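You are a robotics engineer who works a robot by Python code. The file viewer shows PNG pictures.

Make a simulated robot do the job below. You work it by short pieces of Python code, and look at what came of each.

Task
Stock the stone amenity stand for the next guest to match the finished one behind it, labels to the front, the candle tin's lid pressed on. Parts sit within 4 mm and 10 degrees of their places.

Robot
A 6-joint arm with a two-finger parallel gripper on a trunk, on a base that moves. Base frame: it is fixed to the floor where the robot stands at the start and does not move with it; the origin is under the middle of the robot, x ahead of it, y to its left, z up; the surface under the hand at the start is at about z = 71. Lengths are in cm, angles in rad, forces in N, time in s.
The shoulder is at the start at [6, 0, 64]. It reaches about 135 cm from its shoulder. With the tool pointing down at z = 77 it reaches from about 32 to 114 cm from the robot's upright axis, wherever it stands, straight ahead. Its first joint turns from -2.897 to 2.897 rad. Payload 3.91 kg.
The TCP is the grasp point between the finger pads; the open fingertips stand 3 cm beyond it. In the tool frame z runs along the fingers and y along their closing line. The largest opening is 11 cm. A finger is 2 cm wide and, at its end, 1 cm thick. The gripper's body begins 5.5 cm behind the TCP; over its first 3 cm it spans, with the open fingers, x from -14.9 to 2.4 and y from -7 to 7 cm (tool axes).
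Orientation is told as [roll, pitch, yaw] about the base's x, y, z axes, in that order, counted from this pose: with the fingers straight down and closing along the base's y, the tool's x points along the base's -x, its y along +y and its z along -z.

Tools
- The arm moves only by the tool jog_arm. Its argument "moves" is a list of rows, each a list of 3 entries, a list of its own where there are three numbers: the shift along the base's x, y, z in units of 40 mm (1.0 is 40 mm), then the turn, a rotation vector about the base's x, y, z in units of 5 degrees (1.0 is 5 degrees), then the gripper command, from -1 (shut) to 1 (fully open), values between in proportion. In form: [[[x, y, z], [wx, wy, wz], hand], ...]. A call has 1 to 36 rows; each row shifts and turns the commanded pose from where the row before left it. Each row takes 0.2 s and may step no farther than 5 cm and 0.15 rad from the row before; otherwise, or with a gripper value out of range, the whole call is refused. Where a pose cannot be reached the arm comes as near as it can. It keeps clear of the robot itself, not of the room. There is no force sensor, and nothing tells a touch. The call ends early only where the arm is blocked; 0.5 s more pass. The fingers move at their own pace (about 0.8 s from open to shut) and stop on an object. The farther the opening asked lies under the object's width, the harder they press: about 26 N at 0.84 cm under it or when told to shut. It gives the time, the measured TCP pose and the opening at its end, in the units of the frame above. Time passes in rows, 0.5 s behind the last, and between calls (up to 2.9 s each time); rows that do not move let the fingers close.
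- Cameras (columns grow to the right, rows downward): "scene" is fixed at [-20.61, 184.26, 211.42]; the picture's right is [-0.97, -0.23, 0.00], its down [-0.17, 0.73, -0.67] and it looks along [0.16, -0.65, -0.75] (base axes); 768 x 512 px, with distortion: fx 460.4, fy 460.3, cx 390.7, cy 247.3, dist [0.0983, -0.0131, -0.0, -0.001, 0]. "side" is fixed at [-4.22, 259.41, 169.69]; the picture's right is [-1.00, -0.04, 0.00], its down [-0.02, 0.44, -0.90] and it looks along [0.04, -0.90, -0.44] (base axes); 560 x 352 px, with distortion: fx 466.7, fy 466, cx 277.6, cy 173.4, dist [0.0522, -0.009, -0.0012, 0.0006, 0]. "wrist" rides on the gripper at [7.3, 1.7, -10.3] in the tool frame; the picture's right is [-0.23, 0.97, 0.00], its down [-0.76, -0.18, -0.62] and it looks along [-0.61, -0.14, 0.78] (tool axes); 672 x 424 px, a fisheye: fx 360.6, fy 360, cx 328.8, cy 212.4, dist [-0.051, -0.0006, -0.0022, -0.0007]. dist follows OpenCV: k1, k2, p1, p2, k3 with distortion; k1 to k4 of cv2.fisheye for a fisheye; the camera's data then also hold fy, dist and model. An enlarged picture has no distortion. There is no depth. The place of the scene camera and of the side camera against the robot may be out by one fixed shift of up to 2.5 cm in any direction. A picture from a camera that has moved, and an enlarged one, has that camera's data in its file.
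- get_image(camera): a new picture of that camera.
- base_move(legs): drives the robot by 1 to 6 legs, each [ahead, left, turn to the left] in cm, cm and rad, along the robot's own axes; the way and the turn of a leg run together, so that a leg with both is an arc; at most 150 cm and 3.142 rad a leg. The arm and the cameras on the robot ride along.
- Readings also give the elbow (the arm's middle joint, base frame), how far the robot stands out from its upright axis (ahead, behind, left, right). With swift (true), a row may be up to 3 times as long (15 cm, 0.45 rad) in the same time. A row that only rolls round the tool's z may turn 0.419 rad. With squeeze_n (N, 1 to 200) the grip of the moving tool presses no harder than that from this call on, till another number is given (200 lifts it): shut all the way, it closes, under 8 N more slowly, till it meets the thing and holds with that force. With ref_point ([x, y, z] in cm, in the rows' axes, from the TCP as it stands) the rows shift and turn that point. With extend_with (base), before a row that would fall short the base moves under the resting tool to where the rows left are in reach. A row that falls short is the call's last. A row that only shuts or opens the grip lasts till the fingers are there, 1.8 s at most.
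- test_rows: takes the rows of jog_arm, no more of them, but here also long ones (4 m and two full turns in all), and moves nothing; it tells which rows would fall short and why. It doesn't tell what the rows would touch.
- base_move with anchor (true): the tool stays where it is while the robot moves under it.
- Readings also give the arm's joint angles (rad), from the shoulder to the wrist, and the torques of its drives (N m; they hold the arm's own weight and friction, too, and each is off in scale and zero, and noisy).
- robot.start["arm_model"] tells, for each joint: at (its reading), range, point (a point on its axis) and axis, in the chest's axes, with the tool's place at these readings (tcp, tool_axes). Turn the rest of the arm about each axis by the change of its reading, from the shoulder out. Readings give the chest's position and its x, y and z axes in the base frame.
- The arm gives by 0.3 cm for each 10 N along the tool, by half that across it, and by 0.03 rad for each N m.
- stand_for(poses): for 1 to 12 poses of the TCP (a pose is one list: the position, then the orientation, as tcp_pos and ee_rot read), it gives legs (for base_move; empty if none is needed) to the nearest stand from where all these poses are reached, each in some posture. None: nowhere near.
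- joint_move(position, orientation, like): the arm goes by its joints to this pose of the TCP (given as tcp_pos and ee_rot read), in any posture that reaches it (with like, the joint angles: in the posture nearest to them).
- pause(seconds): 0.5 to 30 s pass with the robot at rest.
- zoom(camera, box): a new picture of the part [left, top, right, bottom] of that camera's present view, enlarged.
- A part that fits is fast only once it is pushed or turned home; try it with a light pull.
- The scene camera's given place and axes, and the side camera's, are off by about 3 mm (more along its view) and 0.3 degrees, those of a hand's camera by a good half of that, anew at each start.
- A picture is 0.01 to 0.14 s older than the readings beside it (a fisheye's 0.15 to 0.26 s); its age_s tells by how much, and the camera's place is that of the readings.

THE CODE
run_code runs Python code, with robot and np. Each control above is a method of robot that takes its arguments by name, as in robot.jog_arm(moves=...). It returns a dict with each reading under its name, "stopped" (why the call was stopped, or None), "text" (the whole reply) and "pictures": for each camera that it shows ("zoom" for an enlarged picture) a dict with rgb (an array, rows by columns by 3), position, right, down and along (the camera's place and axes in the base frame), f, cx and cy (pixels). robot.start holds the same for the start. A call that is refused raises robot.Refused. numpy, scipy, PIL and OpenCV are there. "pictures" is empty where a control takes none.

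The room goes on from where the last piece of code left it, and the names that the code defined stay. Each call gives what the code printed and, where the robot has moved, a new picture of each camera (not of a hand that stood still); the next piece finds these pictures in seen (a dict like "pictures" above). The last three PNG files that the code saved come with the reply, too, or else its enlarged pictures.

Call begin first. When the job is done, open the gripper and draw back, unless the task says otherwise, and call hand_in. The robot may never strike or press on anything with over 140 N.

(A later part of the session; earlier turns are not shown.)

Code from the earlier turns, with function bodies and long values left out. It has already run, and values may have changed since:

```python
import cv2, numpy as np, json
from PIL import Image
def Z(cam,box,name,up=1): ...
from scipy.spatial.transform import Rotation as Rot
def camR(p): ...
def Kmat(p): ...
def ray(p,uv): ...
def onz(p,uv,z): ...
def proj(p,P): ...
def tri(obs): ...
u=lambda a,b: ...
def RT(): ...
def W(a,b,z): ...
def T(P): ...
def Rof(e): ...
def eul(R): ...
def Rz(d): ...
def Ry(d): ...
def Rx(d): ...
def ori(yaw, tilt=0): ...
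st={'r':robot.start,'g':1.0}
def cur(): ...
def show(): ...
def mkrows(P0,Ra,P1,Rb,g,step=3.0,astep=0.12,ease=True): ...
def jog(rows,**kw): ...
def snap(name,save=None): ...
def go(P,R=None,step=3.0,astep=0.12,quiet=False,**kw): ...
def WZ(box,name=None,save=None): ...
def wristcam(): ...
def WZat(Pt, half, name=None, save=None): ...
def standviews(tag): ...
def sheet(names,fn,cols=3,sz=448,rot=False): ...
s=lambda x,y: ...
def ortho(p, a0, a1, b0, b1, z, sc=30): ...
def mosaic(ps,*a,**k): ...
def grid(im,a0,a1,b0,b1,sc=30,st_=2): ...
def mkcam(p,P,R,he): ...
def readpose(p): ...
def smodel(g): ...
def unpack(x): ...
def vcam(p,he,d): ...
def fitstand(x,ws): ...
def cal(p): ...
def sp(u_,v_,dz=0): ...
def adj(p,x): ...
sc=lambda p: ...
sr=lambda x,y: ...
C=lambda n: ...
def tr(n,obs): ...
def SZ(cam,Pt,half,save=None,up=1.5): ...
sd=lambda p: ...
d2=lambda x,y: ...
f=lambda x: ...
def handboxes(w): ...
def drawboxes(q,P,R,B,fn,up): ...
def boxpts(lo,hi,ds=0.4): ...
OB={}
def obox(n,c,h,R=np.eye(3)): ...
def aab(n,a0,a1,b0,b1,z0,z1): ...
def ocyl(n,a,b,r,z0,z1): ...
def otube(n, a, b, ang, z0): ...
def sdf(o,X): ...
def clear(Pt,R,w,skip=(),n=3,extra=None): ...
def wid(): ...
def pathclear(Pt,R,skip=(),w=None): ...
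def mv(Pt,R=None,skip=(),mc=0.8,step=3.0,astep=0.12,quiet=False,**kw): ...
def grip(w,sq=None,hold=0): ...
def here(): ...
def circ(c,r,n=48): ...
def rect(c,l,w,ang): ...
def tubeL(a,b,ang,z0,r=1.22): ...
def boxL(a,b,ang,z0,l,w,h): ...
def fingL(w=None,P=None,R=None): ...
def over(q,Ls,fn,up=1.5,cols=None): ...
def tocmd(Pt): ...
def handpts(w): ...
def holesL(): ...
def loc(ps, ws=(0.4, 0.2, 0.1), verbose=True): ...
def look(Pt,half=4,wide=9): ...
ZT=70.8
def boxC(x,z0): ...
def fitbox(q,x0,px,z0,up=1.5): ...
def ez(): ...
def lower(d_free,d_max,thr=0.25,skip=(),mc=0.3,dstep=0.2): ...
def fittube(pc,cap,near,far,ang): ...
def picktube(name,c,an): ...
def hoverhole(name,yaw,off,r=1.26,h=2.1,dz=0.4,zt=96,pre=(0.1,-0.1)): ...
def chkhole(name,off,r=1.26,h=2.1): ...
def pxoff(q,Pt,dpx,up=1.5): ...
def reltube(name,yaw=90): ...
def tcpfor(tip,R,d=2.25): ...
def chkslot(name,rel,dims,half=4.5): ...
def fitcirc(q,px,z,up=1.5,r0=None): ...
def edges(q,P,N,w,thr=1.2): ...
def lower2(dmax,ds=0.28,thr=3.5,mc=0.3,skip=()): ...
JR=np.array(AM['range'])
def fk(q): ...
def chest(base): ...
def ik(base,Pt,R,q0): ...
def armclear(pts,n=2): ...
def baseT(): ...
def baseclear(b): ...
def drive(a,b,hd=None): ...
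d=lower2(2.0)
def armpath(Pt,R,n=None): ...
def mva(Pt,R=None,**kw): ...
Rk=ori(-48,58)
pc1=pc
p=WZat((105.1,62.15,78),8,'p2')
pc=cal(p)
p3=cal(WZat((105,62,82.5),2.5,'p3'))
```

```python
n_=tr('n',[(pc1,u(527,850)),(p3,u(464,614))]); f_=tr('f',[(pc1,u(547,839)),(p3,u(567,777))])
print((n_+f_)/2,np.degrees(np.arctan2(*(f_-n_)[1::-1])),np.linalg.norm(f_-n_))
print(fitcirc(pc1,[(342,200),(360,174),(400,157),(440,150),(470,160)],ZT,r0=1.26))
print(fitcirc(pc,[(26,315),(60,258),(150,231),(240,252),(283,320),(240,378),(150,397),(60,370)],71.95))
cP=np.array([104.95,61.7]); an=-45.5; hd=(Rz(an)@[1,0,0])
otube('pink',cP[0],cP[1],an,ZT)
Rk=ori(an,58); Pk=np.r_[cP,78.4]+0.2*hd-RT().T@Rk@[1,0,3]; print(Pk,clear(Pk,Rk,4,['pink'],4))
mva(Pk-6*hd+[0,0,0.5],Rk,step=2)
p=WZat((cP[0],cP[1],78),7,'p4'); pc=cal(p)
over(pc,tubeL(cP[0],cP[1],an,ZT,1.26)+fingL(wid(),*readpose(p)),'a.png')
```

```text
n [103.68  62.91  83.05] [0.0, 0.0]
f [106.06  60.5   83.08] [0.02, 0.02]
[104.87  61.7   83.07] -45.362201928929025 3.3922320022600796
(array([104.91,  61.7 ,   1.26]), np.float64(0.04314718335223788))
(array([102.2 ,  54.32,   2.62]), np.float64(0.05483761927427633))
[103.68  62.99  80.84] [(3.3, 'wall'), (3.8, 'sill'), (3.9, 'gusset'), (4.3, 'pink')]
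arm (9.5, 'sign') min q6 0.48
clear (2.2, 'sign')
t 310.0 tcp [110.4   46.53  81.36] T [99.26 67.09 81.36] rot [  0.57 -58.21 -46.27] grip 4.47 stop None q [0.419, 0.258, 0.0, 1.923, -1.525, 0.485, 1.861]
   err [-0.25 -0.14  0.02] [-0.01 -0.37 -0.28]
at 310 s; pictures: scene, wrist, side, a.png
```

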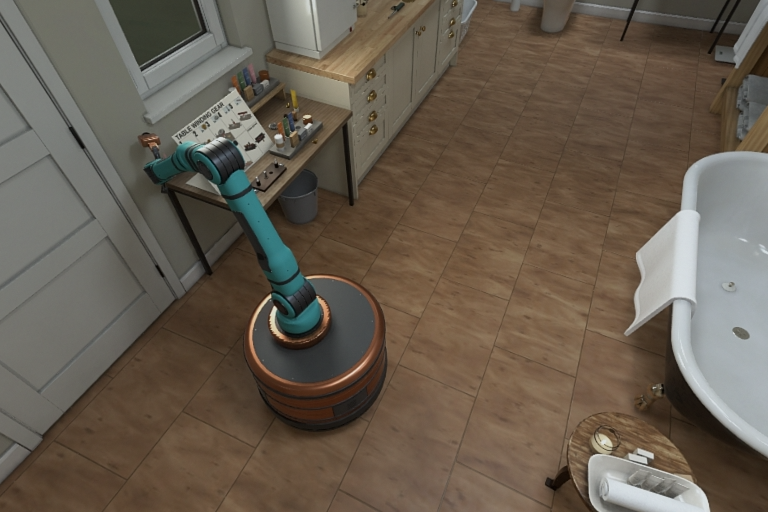

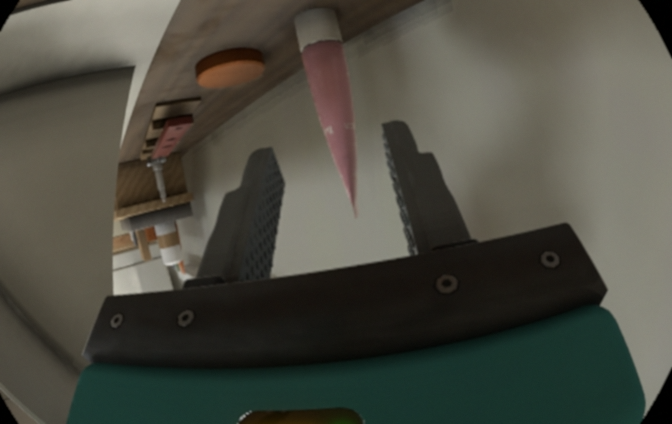

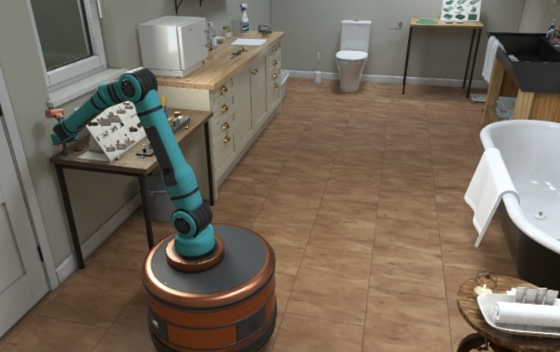

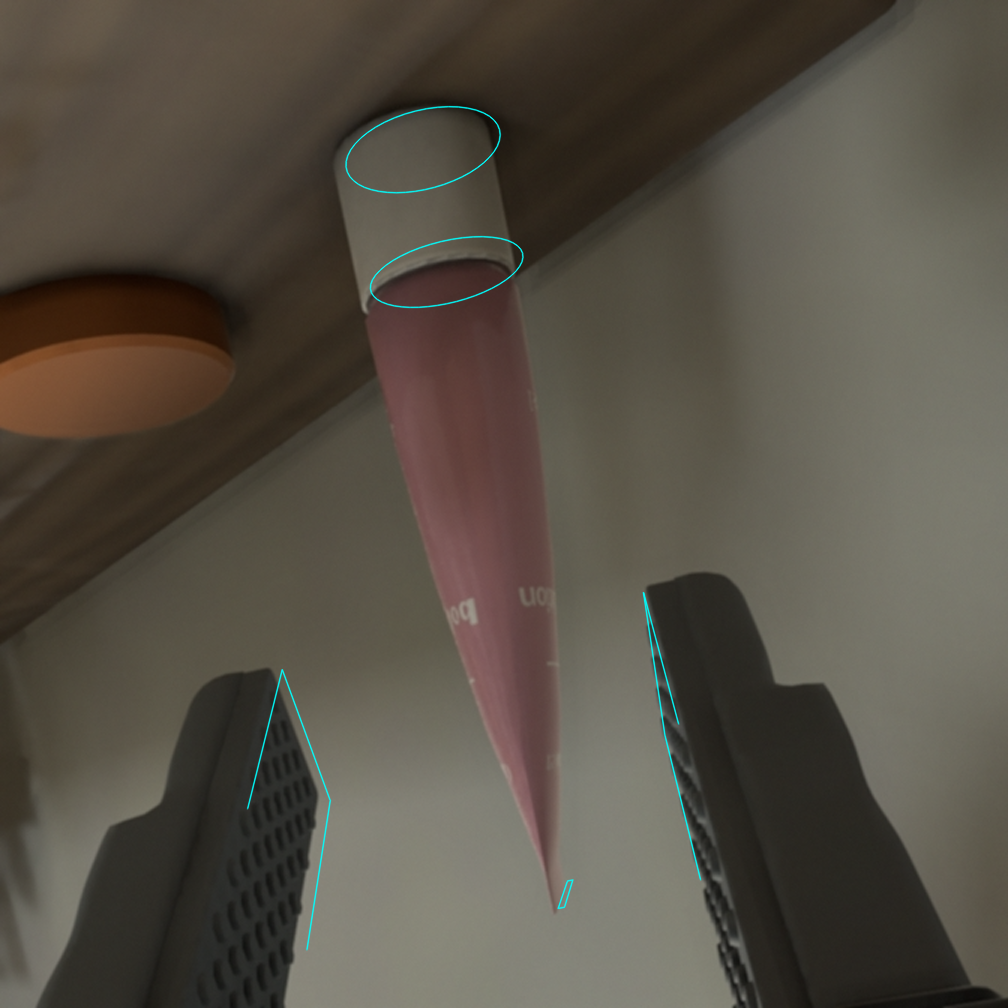

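```python
yd=Rz(an)@[0,1,0]
mva(Pk+0.15*yd,Rk,skip=['pink'],step=1.2)
p=WZat((cP[0],cP[1],77.5),6.5,'p5'); pc=cal(p)
Pm,Rm=readpose(p); ctr=T(Pm+Rm@[1,-0.05,3])
over(pc,tubeL(ctr[0]-0.2*hd[0],ctr[1]-0.2*hd[1],an,ZT,1.26)+fingL(wid(),Pm,Rm),'a.png')
q=SZ('scene',(103,62,86),16,'b.png')
```

```text
arm (5.5, 'sign') min q6 0.45
clear (2.4, 'sign')
t 312.1 tcp [113.86  41.72  80.78] T [103.59  63.04  80.78] rot [  0.46 -58.21 -46.27] grip 4.47 stop None q [0.464, 0.34, 0.0, 1.817, -1.496, 0.452, 1.799]
   err [-0.2  -0.02 -0.06] [-0.05 -0.32 -0.38]
at 312 s; pictures: scene, wrist, side, a.png, b.png
```

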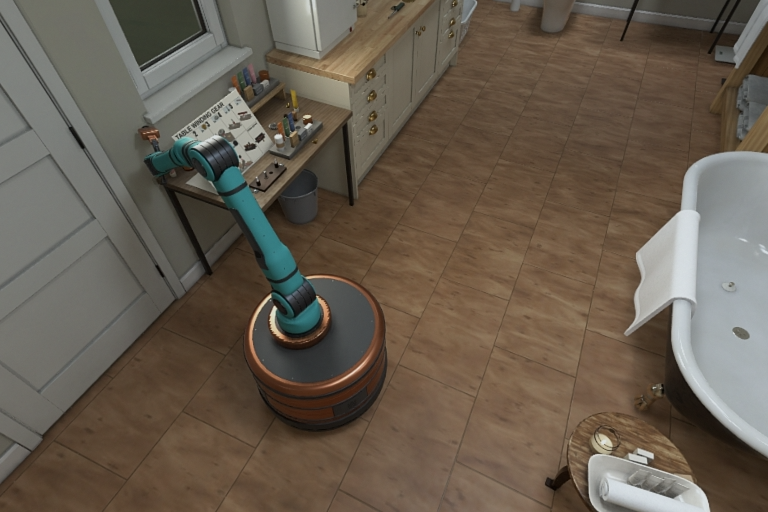

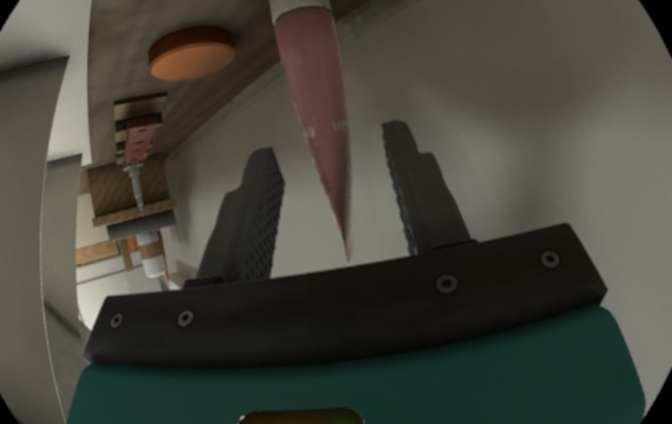

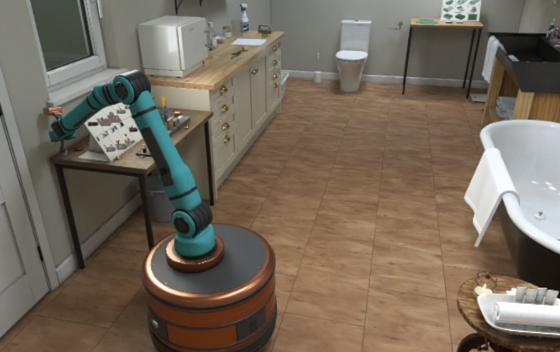

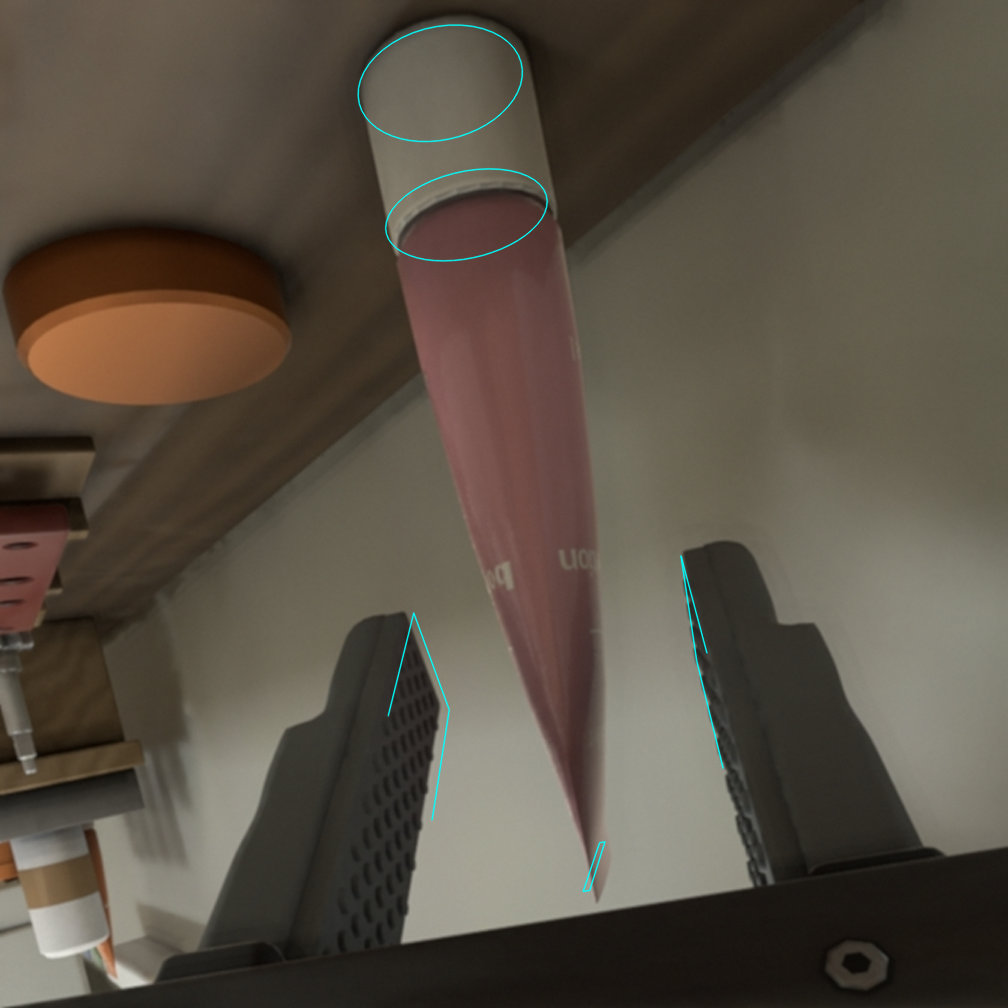

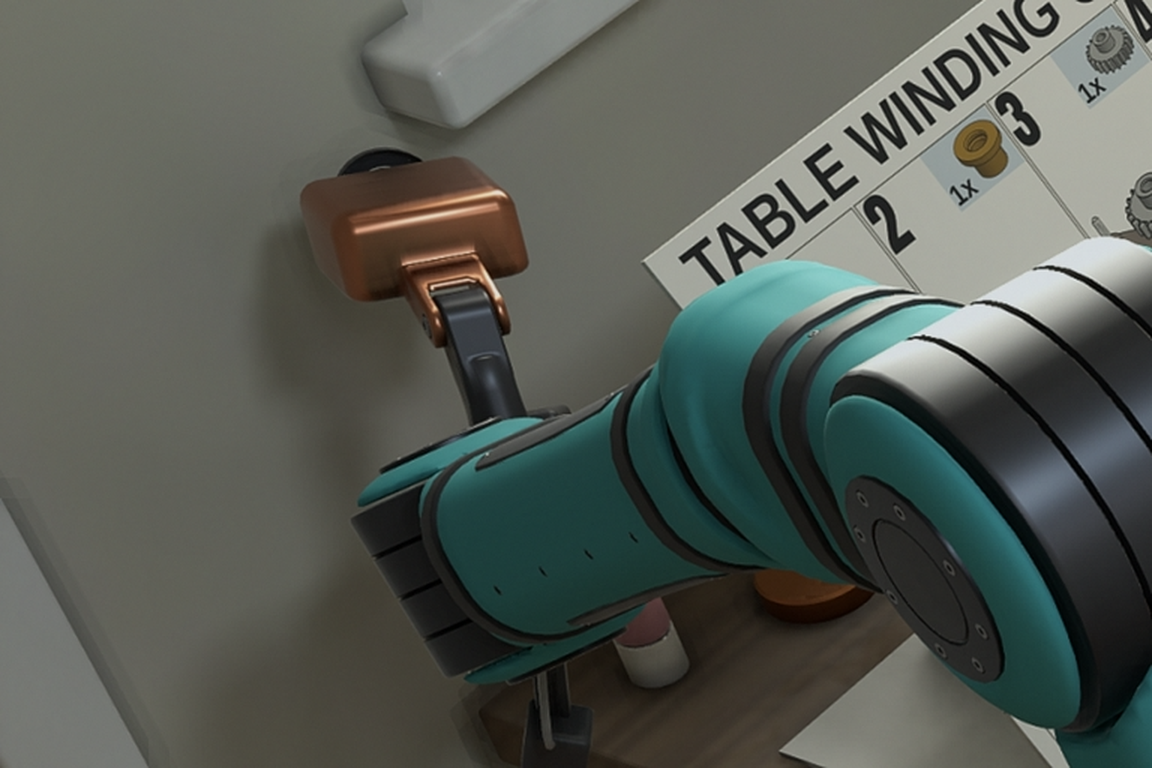

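```python
mv(here()+0.07*yd-0.1*hd,skip=['pink'],quiet=True)
grip(2.6); grip(0,sq=12,hold=2); zg=cur()[0][2]; Pg,Rg=cur()
pa=WZ([230,0,450,280],'p6'); del OB['pink']
mva(here()+[0,0,1.5]-0.3*hd,step=0.7,quiet=True)
mva(here()+[0,0,1.0]+[-3,7,0],step=1.5,quiet=True)
pb=WZ([230,0,450,280],'p7')
Image.fromarray(np.hstack([pa['rgb'],pb['rgb']])).save('a.png'); show()
```

```text
grip 2.83
grip 1.59
arm (5.6, 'sign') min q6 0.45
arm (5.7, 'sign') min q6 0.45
t 319.0 tcp [112.12  49.6   83.26] T [100.35  70.43  83.26] rot [  0.86 -58.27 -46.38] grip 1.59 stop None q [0.372, 0.25, 0.0, 1.895, -1.44, 0.527, 1.794]
at 319 s; pictures: scene, wrist, side, a.png
```

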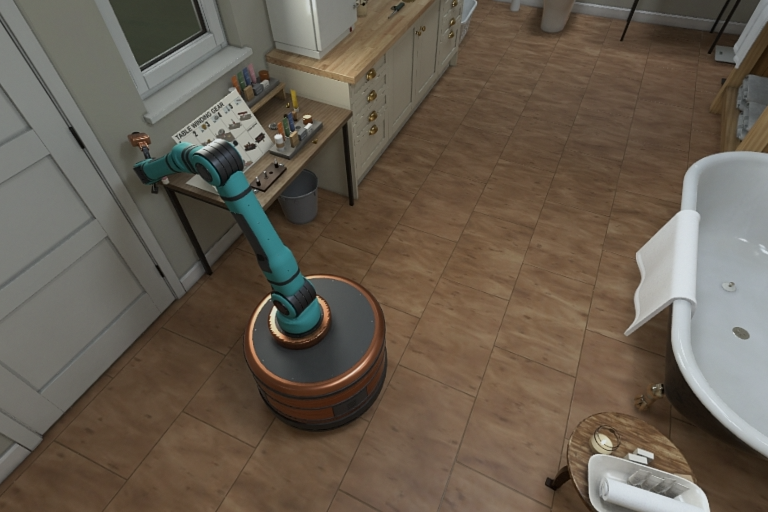

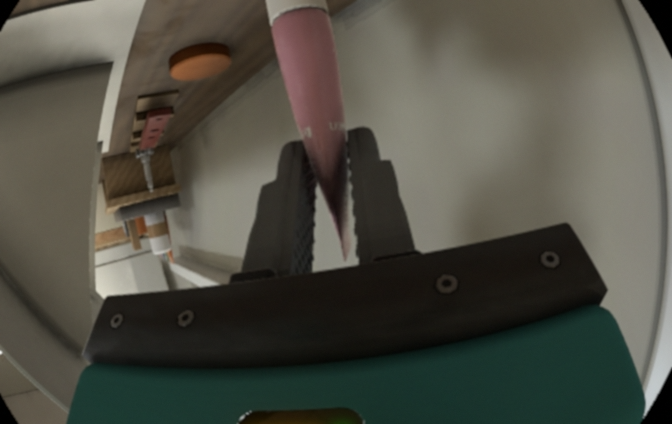

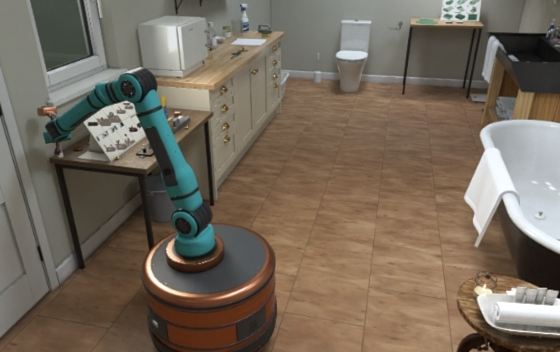

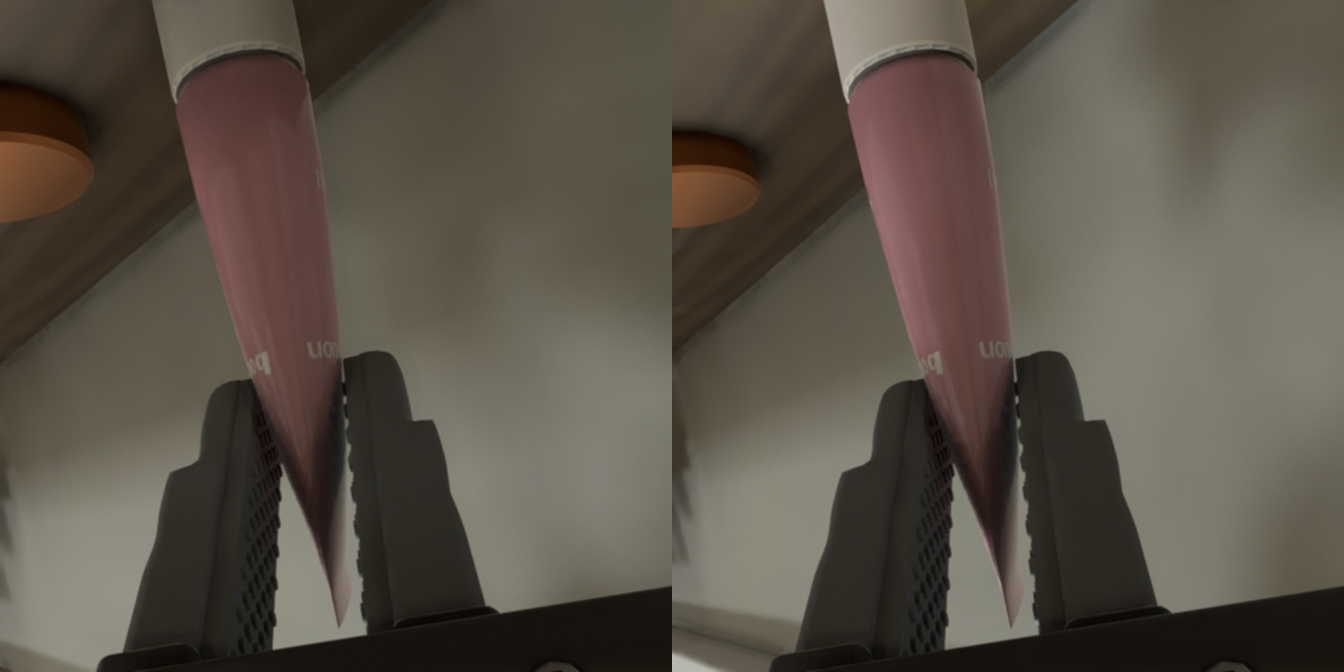

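```python
mva([95,76,84.5],ori(-60,58),step=2,astep=0.08,quiet=True)
mva([82,77,85],ori(-90,58),step=2,astep=0.08,quiet=True)
mva([66,72,85],step=2,quiet=True)
mva([66,63.3,84],step=2,quiet=True)
mva([66,63.3,81.6],step=1)
d=lower2(1.3,ds=0.2,thr=2.5); print(d); show()
q=SZ('scene',(66,61.5,76),9,'b.png'); q2=SZ('side',(66,61.5,76),9,'c.png',2)
```

```text
arm (12.6, 'sign') min q6 0.53
arm (19.8, 'wall') min q6 0.83
arm (24.1, 'wall') min q6 1.19
arm (20.9, 'sign') min q6 1.04
arm (19.8, 'table') min q6 1.02
clear (6.2, 'gearplate')
t 328.5 tcp [76.93 49.04 81.9 ] T [65.94 63.05 81.9 ] rot [  0.69 -58.33 -91.02] grip 1.59 stop None q [0.496, -0.059, 0.0, 2.311, -1.269, 1.026, 2.094]
   err [-0.11 -0.23  0.3 ] [-0.39 -0.29 -0.43]
 dz 0.20 ez 0.04 dtq -0.1
 dz 0.40 ez 0.09 dtq -0.7
 dz 0.60 ez 0.11 dtq -0.6
 dz 0.80 ez 0.12 dtq -0.0
 dz 1.00 ez 0.22 dtq 3.6
1.0000000000000142
t 331.7 tcp [76.72 49.17 80.82] T [65.71 63.14 80.82] rot [  0.8  -58.56 -91.07] grip 1.59 stop None q [0.496, -0.051, 0.0, 2.323, -1.286, 1.021, 2.121]
at 332 s; pictures: scene, wrist, side, b.png, c.png
```

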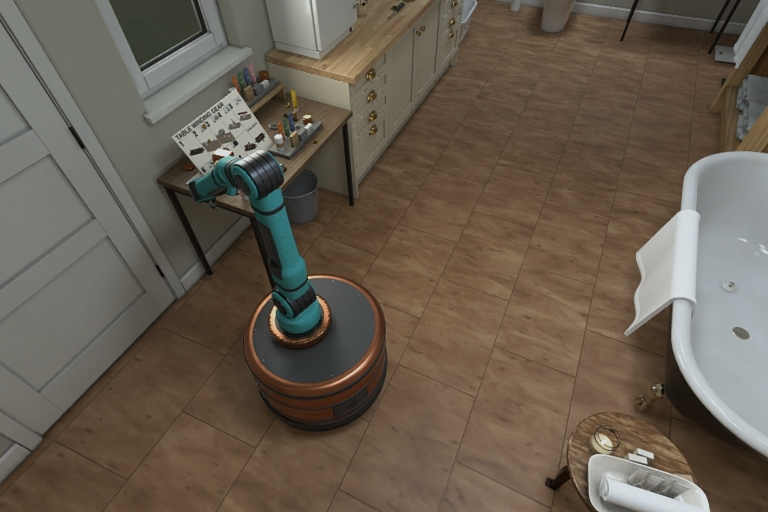

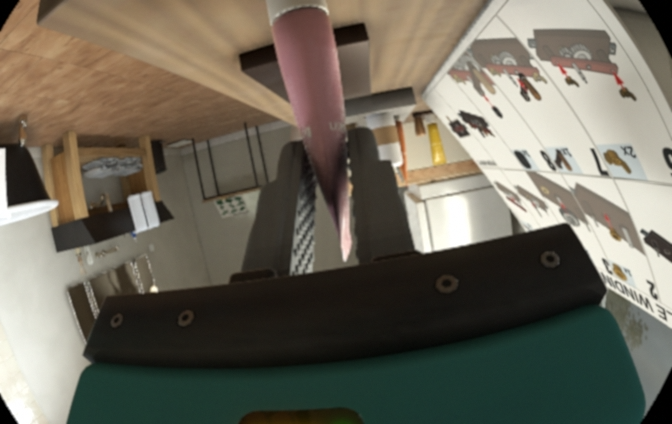

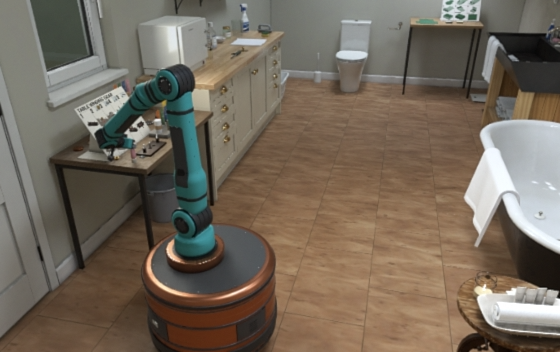

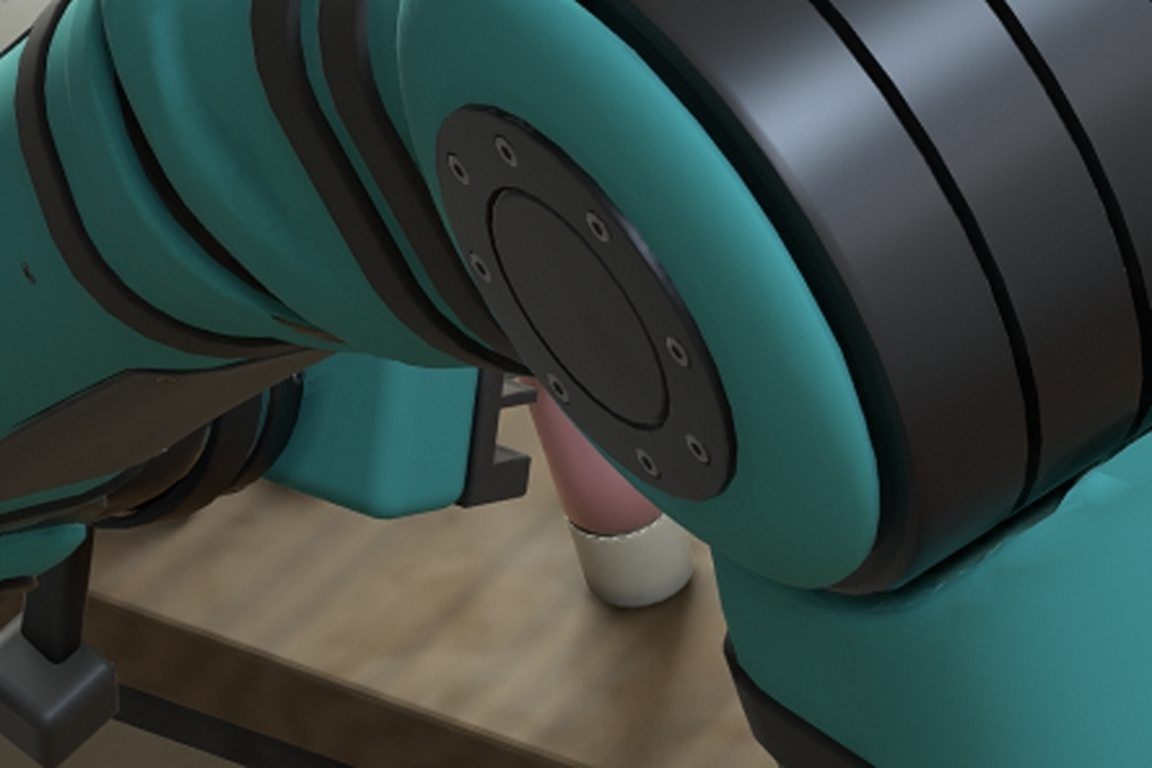

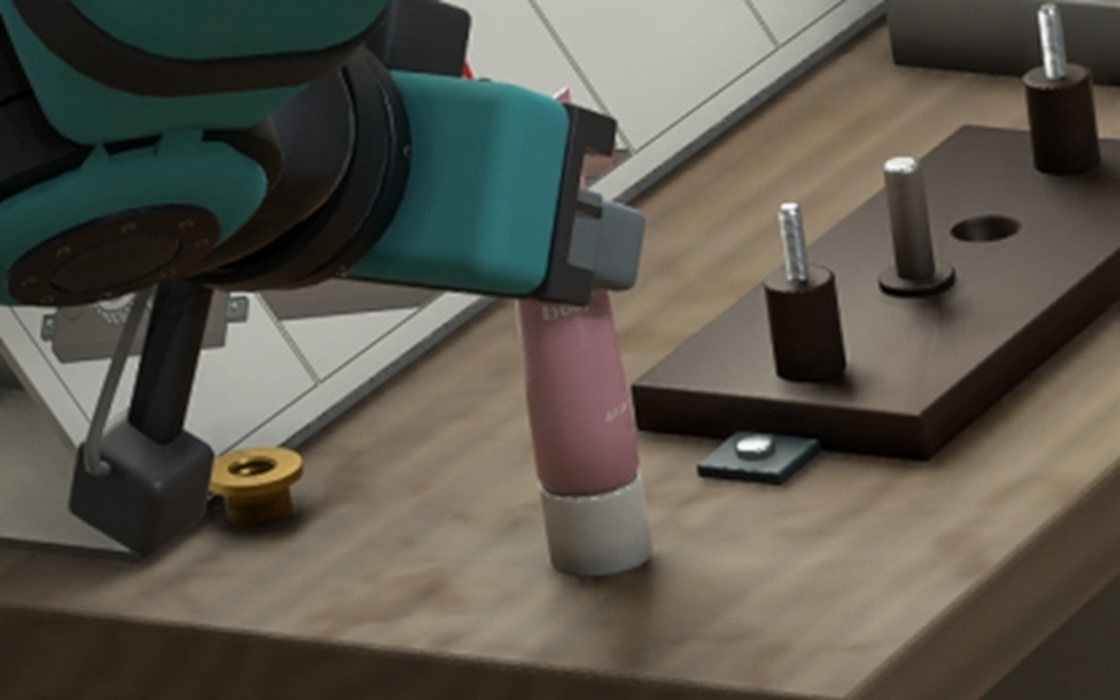

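```python
mv(here()+[0,0,0.1],quiet=True)
grip(2.1); grip(3.0); grip(4.5)
otube('pink',65.8,61.4,90,ZT)
mva(here()+[0,7,3],skip=['pink'],step=1.5,quiet=True)
mva([74,77,90],ori(-90,48),quiet=True)
grip(7.0)
cL=np.array([102.2,54.4]); ocyl('lid',cL[0],cL[1],2.62,ZT,72.0)
Rl=ori(-90,48); Pl=np.r_[cL,ZT+0.15]-RT().T@Rl@[1,0,3]; print(Pl,clear(Pl,Rl,7,['lid','table'],5))
mva([101.5,76,84],Rl,quiet=True)
mva([102.2,63,78],Rl,step=2)
p=WZat((cL[0],cL[1],71.5),5,'l1'); pc=cal(p)
over(pc,[circ((cL[0],cL[1],ZT),2.6),circ((cL[0],cL[1],71.95),2.6)]+fingL(wid(),*readpose(p)),'a.png')
q=SZ('scene',(100,60,82),18,'b.png')
```

```text
grip 2.1
grip 2.96
grip 4.47
arm (13.9, 'pink') min q6 1.01
arm (21.6, 'pink') min q6 1.15
grip 6.97
[102.2   55.96  73.7 ] [(1.6, 'gusset'), (1.7, 'signbase'), (2.4, 'wall'), (2.6, 'table'), (2.7, 'sill')]
arm (4.6, 'wall') min q6 1.24
arm (3.9, 'wall') min q6 1.11
clear (1.1, 'sill')
t 343.2 tcp [112.43  41.83  77.92] T [102.16  62.87  77.92] rot [  0.17 -48.24 -90.73] grip 6.97 stop None q [0.398, 0.489, 0.0, 1.58, -0.956, 1.115, 1.857]
   err [-0.06 -0.12 -0.08] [-0.26 -0.06 -0.6 ]
at 343 s; pictures: scene, wrist, side, a.png, b.png
```

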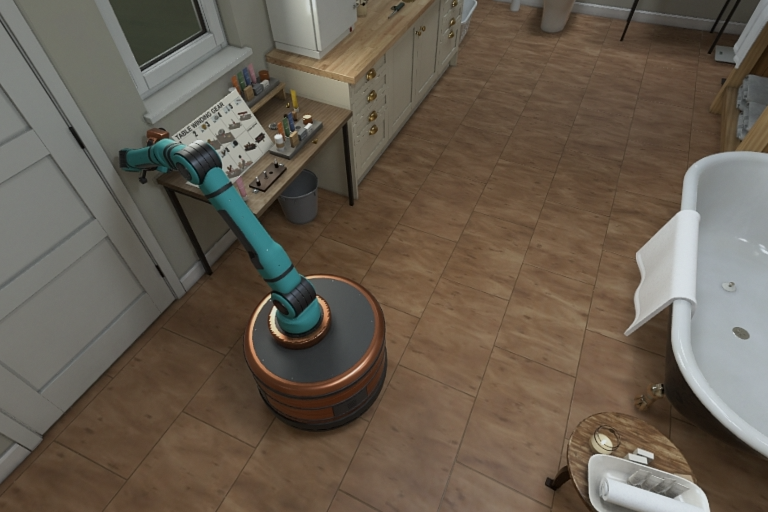

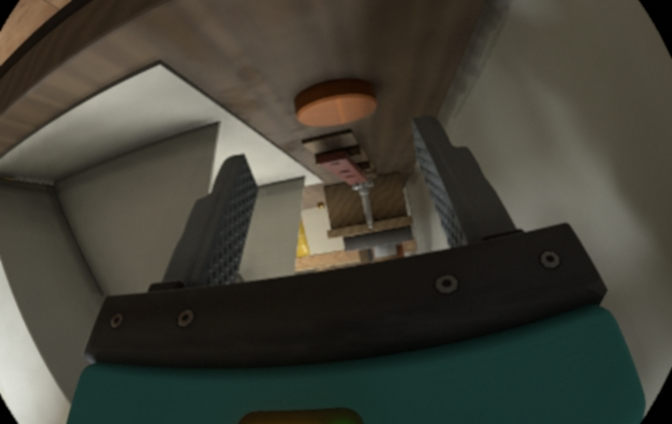

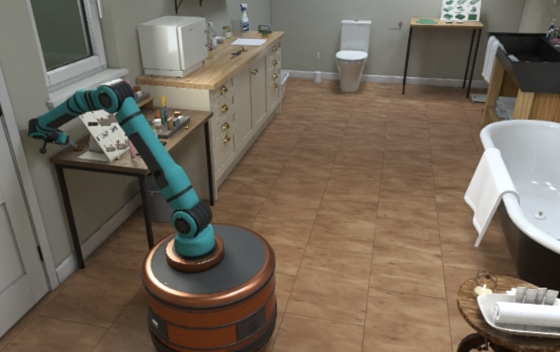

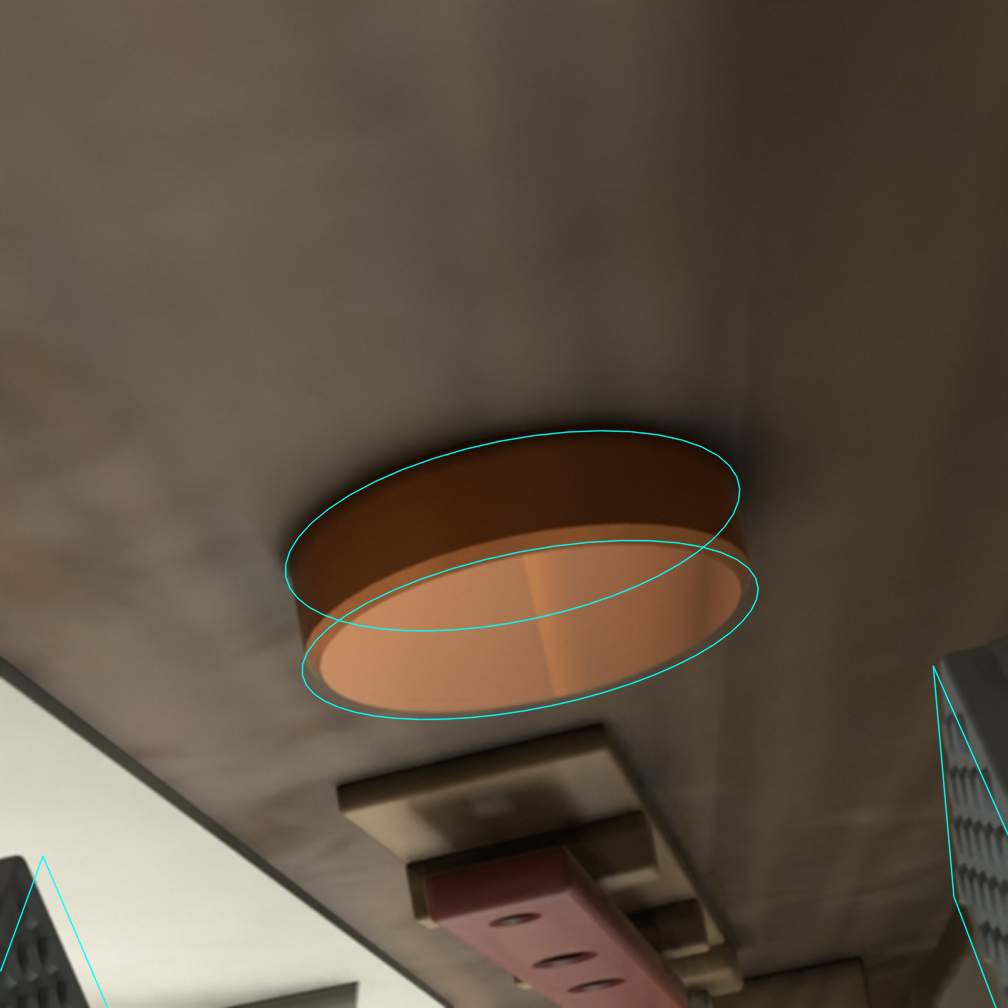

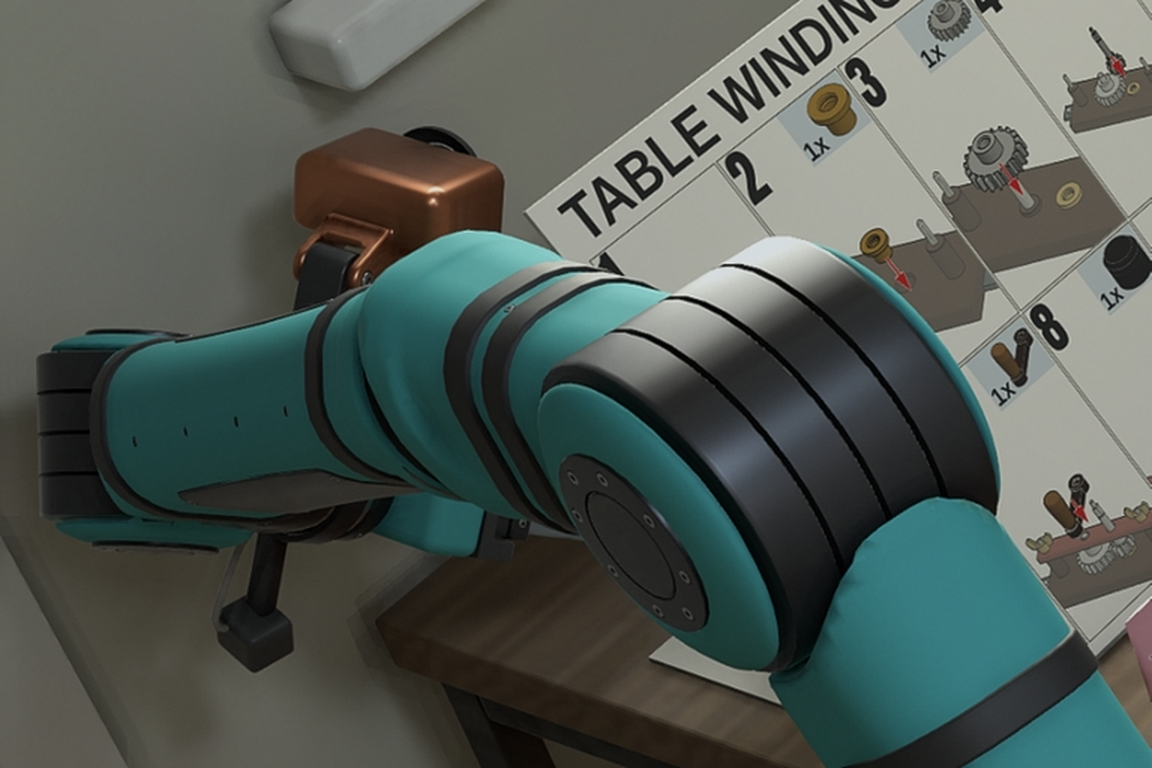

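```python
mva([102.2,61,75.2],skip=['lid'],step=1.2,quiet=True)
mva([102.2,56.1,74.5],skip=['lid'],step=1.2,mc=0.6)
p=WZat((cL[0],cL[1],71.5),4.5,'l2'); pc=cal(p)
over(pc,[circ((cL[0],cL[1],ZT),2.57),circ((cL[0],cL[1],71.8),2.57)]+fingL(wid(),*readpose(p)),'a.png')
q=SZ('scene',(100,58,78),12,'b.png'); q2=SZ('side',(100,58,78),12,'c.png',2)
```

```text
arm (3.9, 'wall') min q6 1.07
arm (3.9, 'wall') min q6 1.03
clear (1.0, 'table')
t 346.2 tcp [110.98  35.14  74.43] T [102.04  56.03  74.43] rot [  0.11 -48.24 -90.67] grip 6.97 stop None q [0.478, 0.536, 0.0, 1.571, -0.991, 1.035, 1.848]
   err [-0.17 -0.04 -0.07] [-0.25 -0.03 -0.59]
at 346 s; pictures: scene, wrist, side, a.png, b.png, c.png
```

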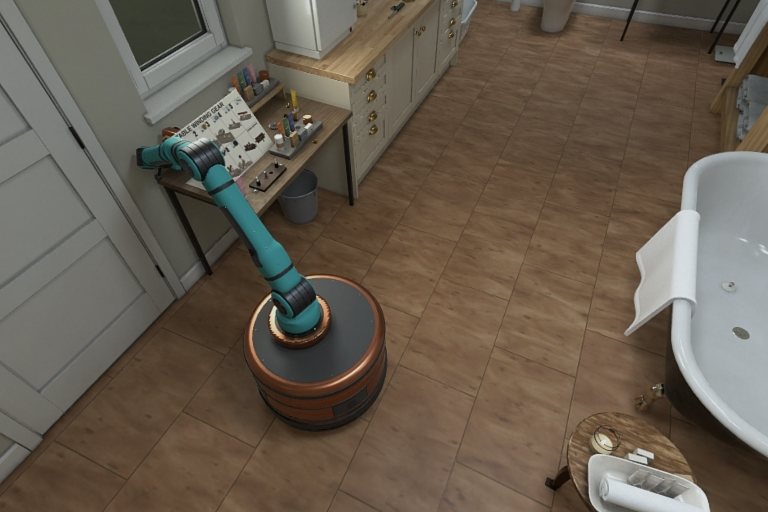

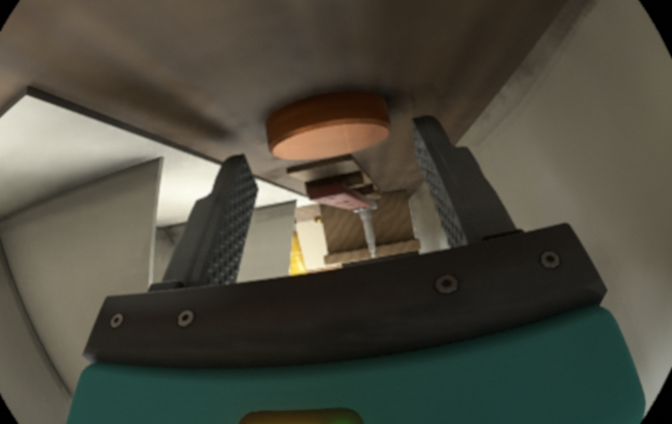

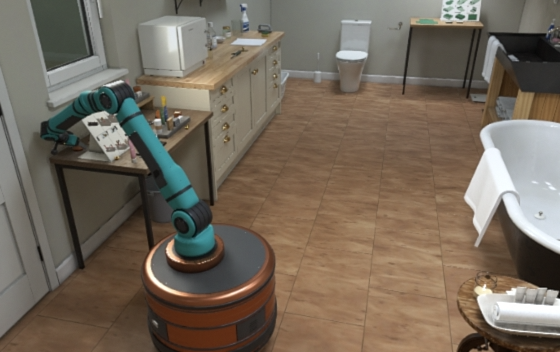

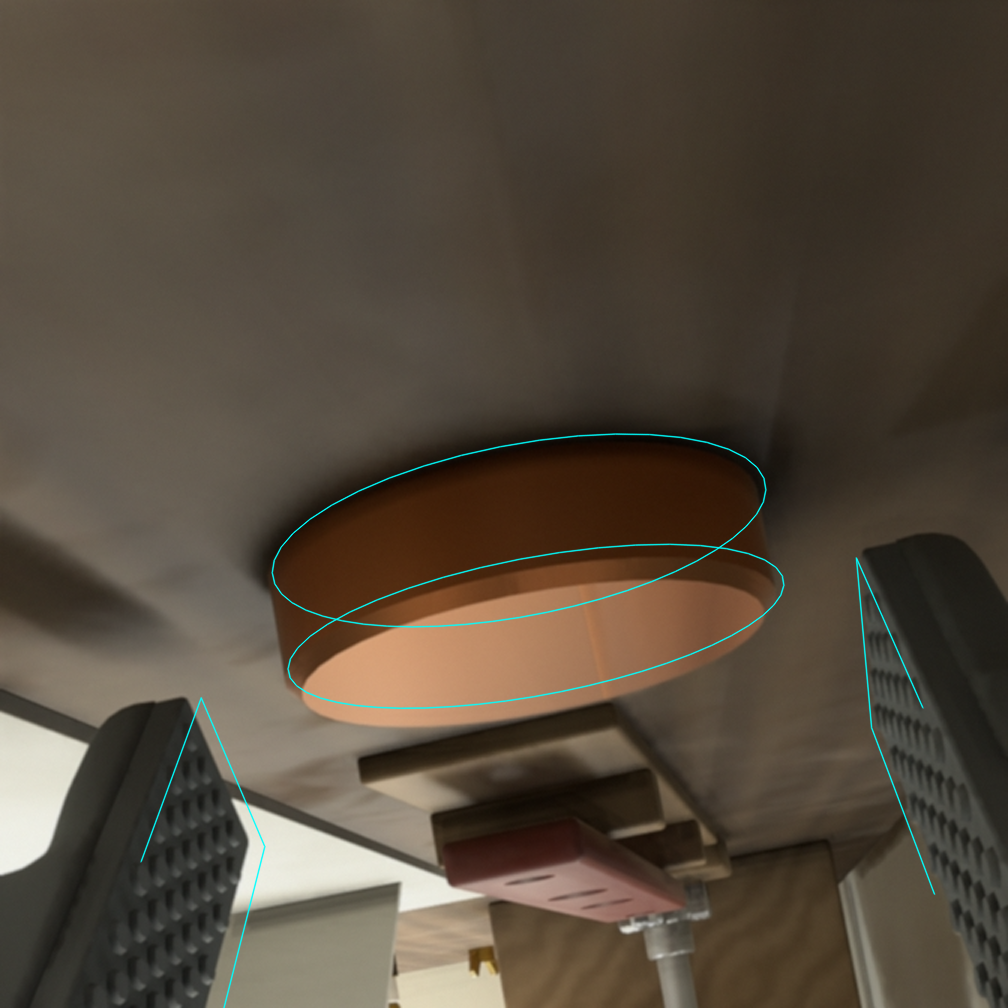

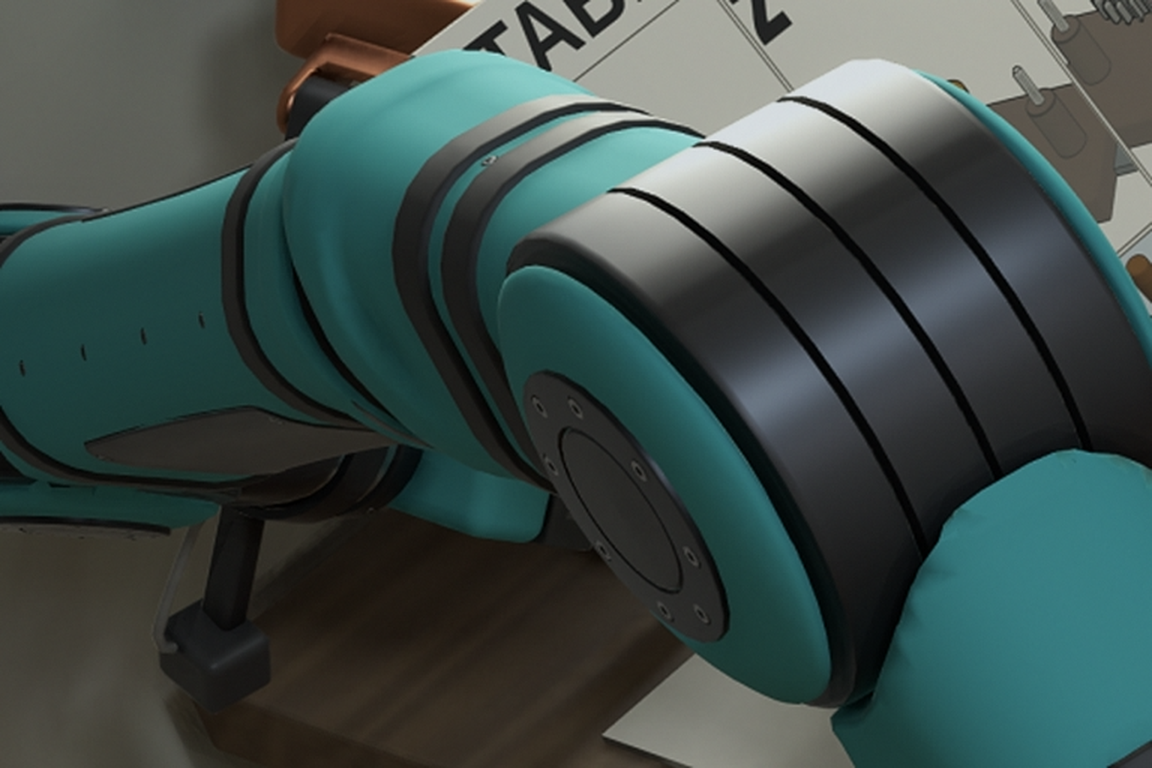

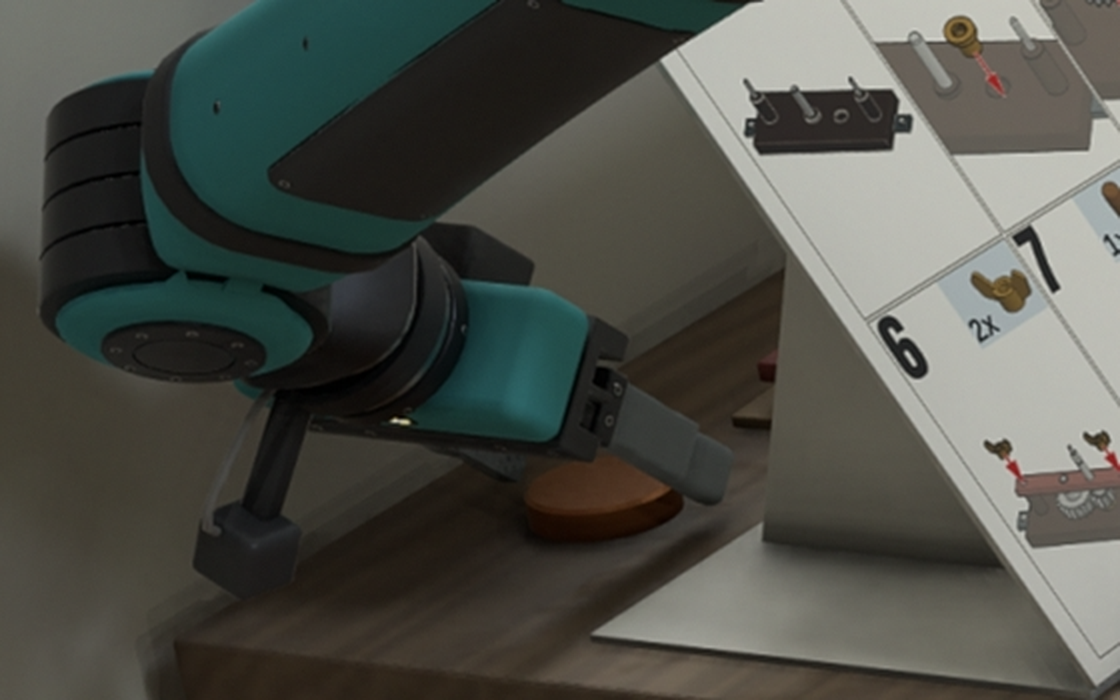

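```python
mv(here()+[0.15,-0.05,0],skip=['lid','table'],quiet=True)
d=lower2(0.72,ds=0.18,thr=2.5,skip=['lid','table']); print(d)
if d is not None: mv(here()+[0,0,0.2],skip=['lid','table'],quiet=True,mc=0.3)
zc=here()[2]; show()
grip(6.0); grip(0,sq=14,hold=2)
pa=WZ([220,40,450,230],'l3'); del OB['lid']
mv(here()+[0,0.3,1.5],skip=['table'],step=0.7,quiet=True)
pb=WZ([220,40,450,230],'l4')
Image.fromarray(np.hstack([pa['rgb'],pb['rgb']])).save('a.png'); show()
q2=SZ('side',(100,58,76),8,'c.png',2)
```

```text
dz 0.18 ez 0.04 dtq 0.7
 dz 0.36 ez 0.04 dtq -0.6
 dz 0.54 ez 0.08 dtq 0.1
 dz 0.72 ez 0.03 dtq -1.1
None
t 349.3 tcp [111.18  34.96  73.81] T [102.27  55.89  73.81] rot [  0.17 -48.3  -90.61] grip 6.97 stop None q [0.48, 0.545, 0.0, 1.569, -0.997, 1.03, 1.857]
grip 6.17
grip 5.09
t 353.1 tcp [111.21  35.29  75.31] T [102.24  56.22  75.31] rot [  0.4  -48.41 -90.79] grip 5.09 stop None q [0.475, 0.532, 0.0, 1.562, -0.988, 1.044, 1.841]
at 353 s; pictures: scene, wrist, side, a.png, c.png
```

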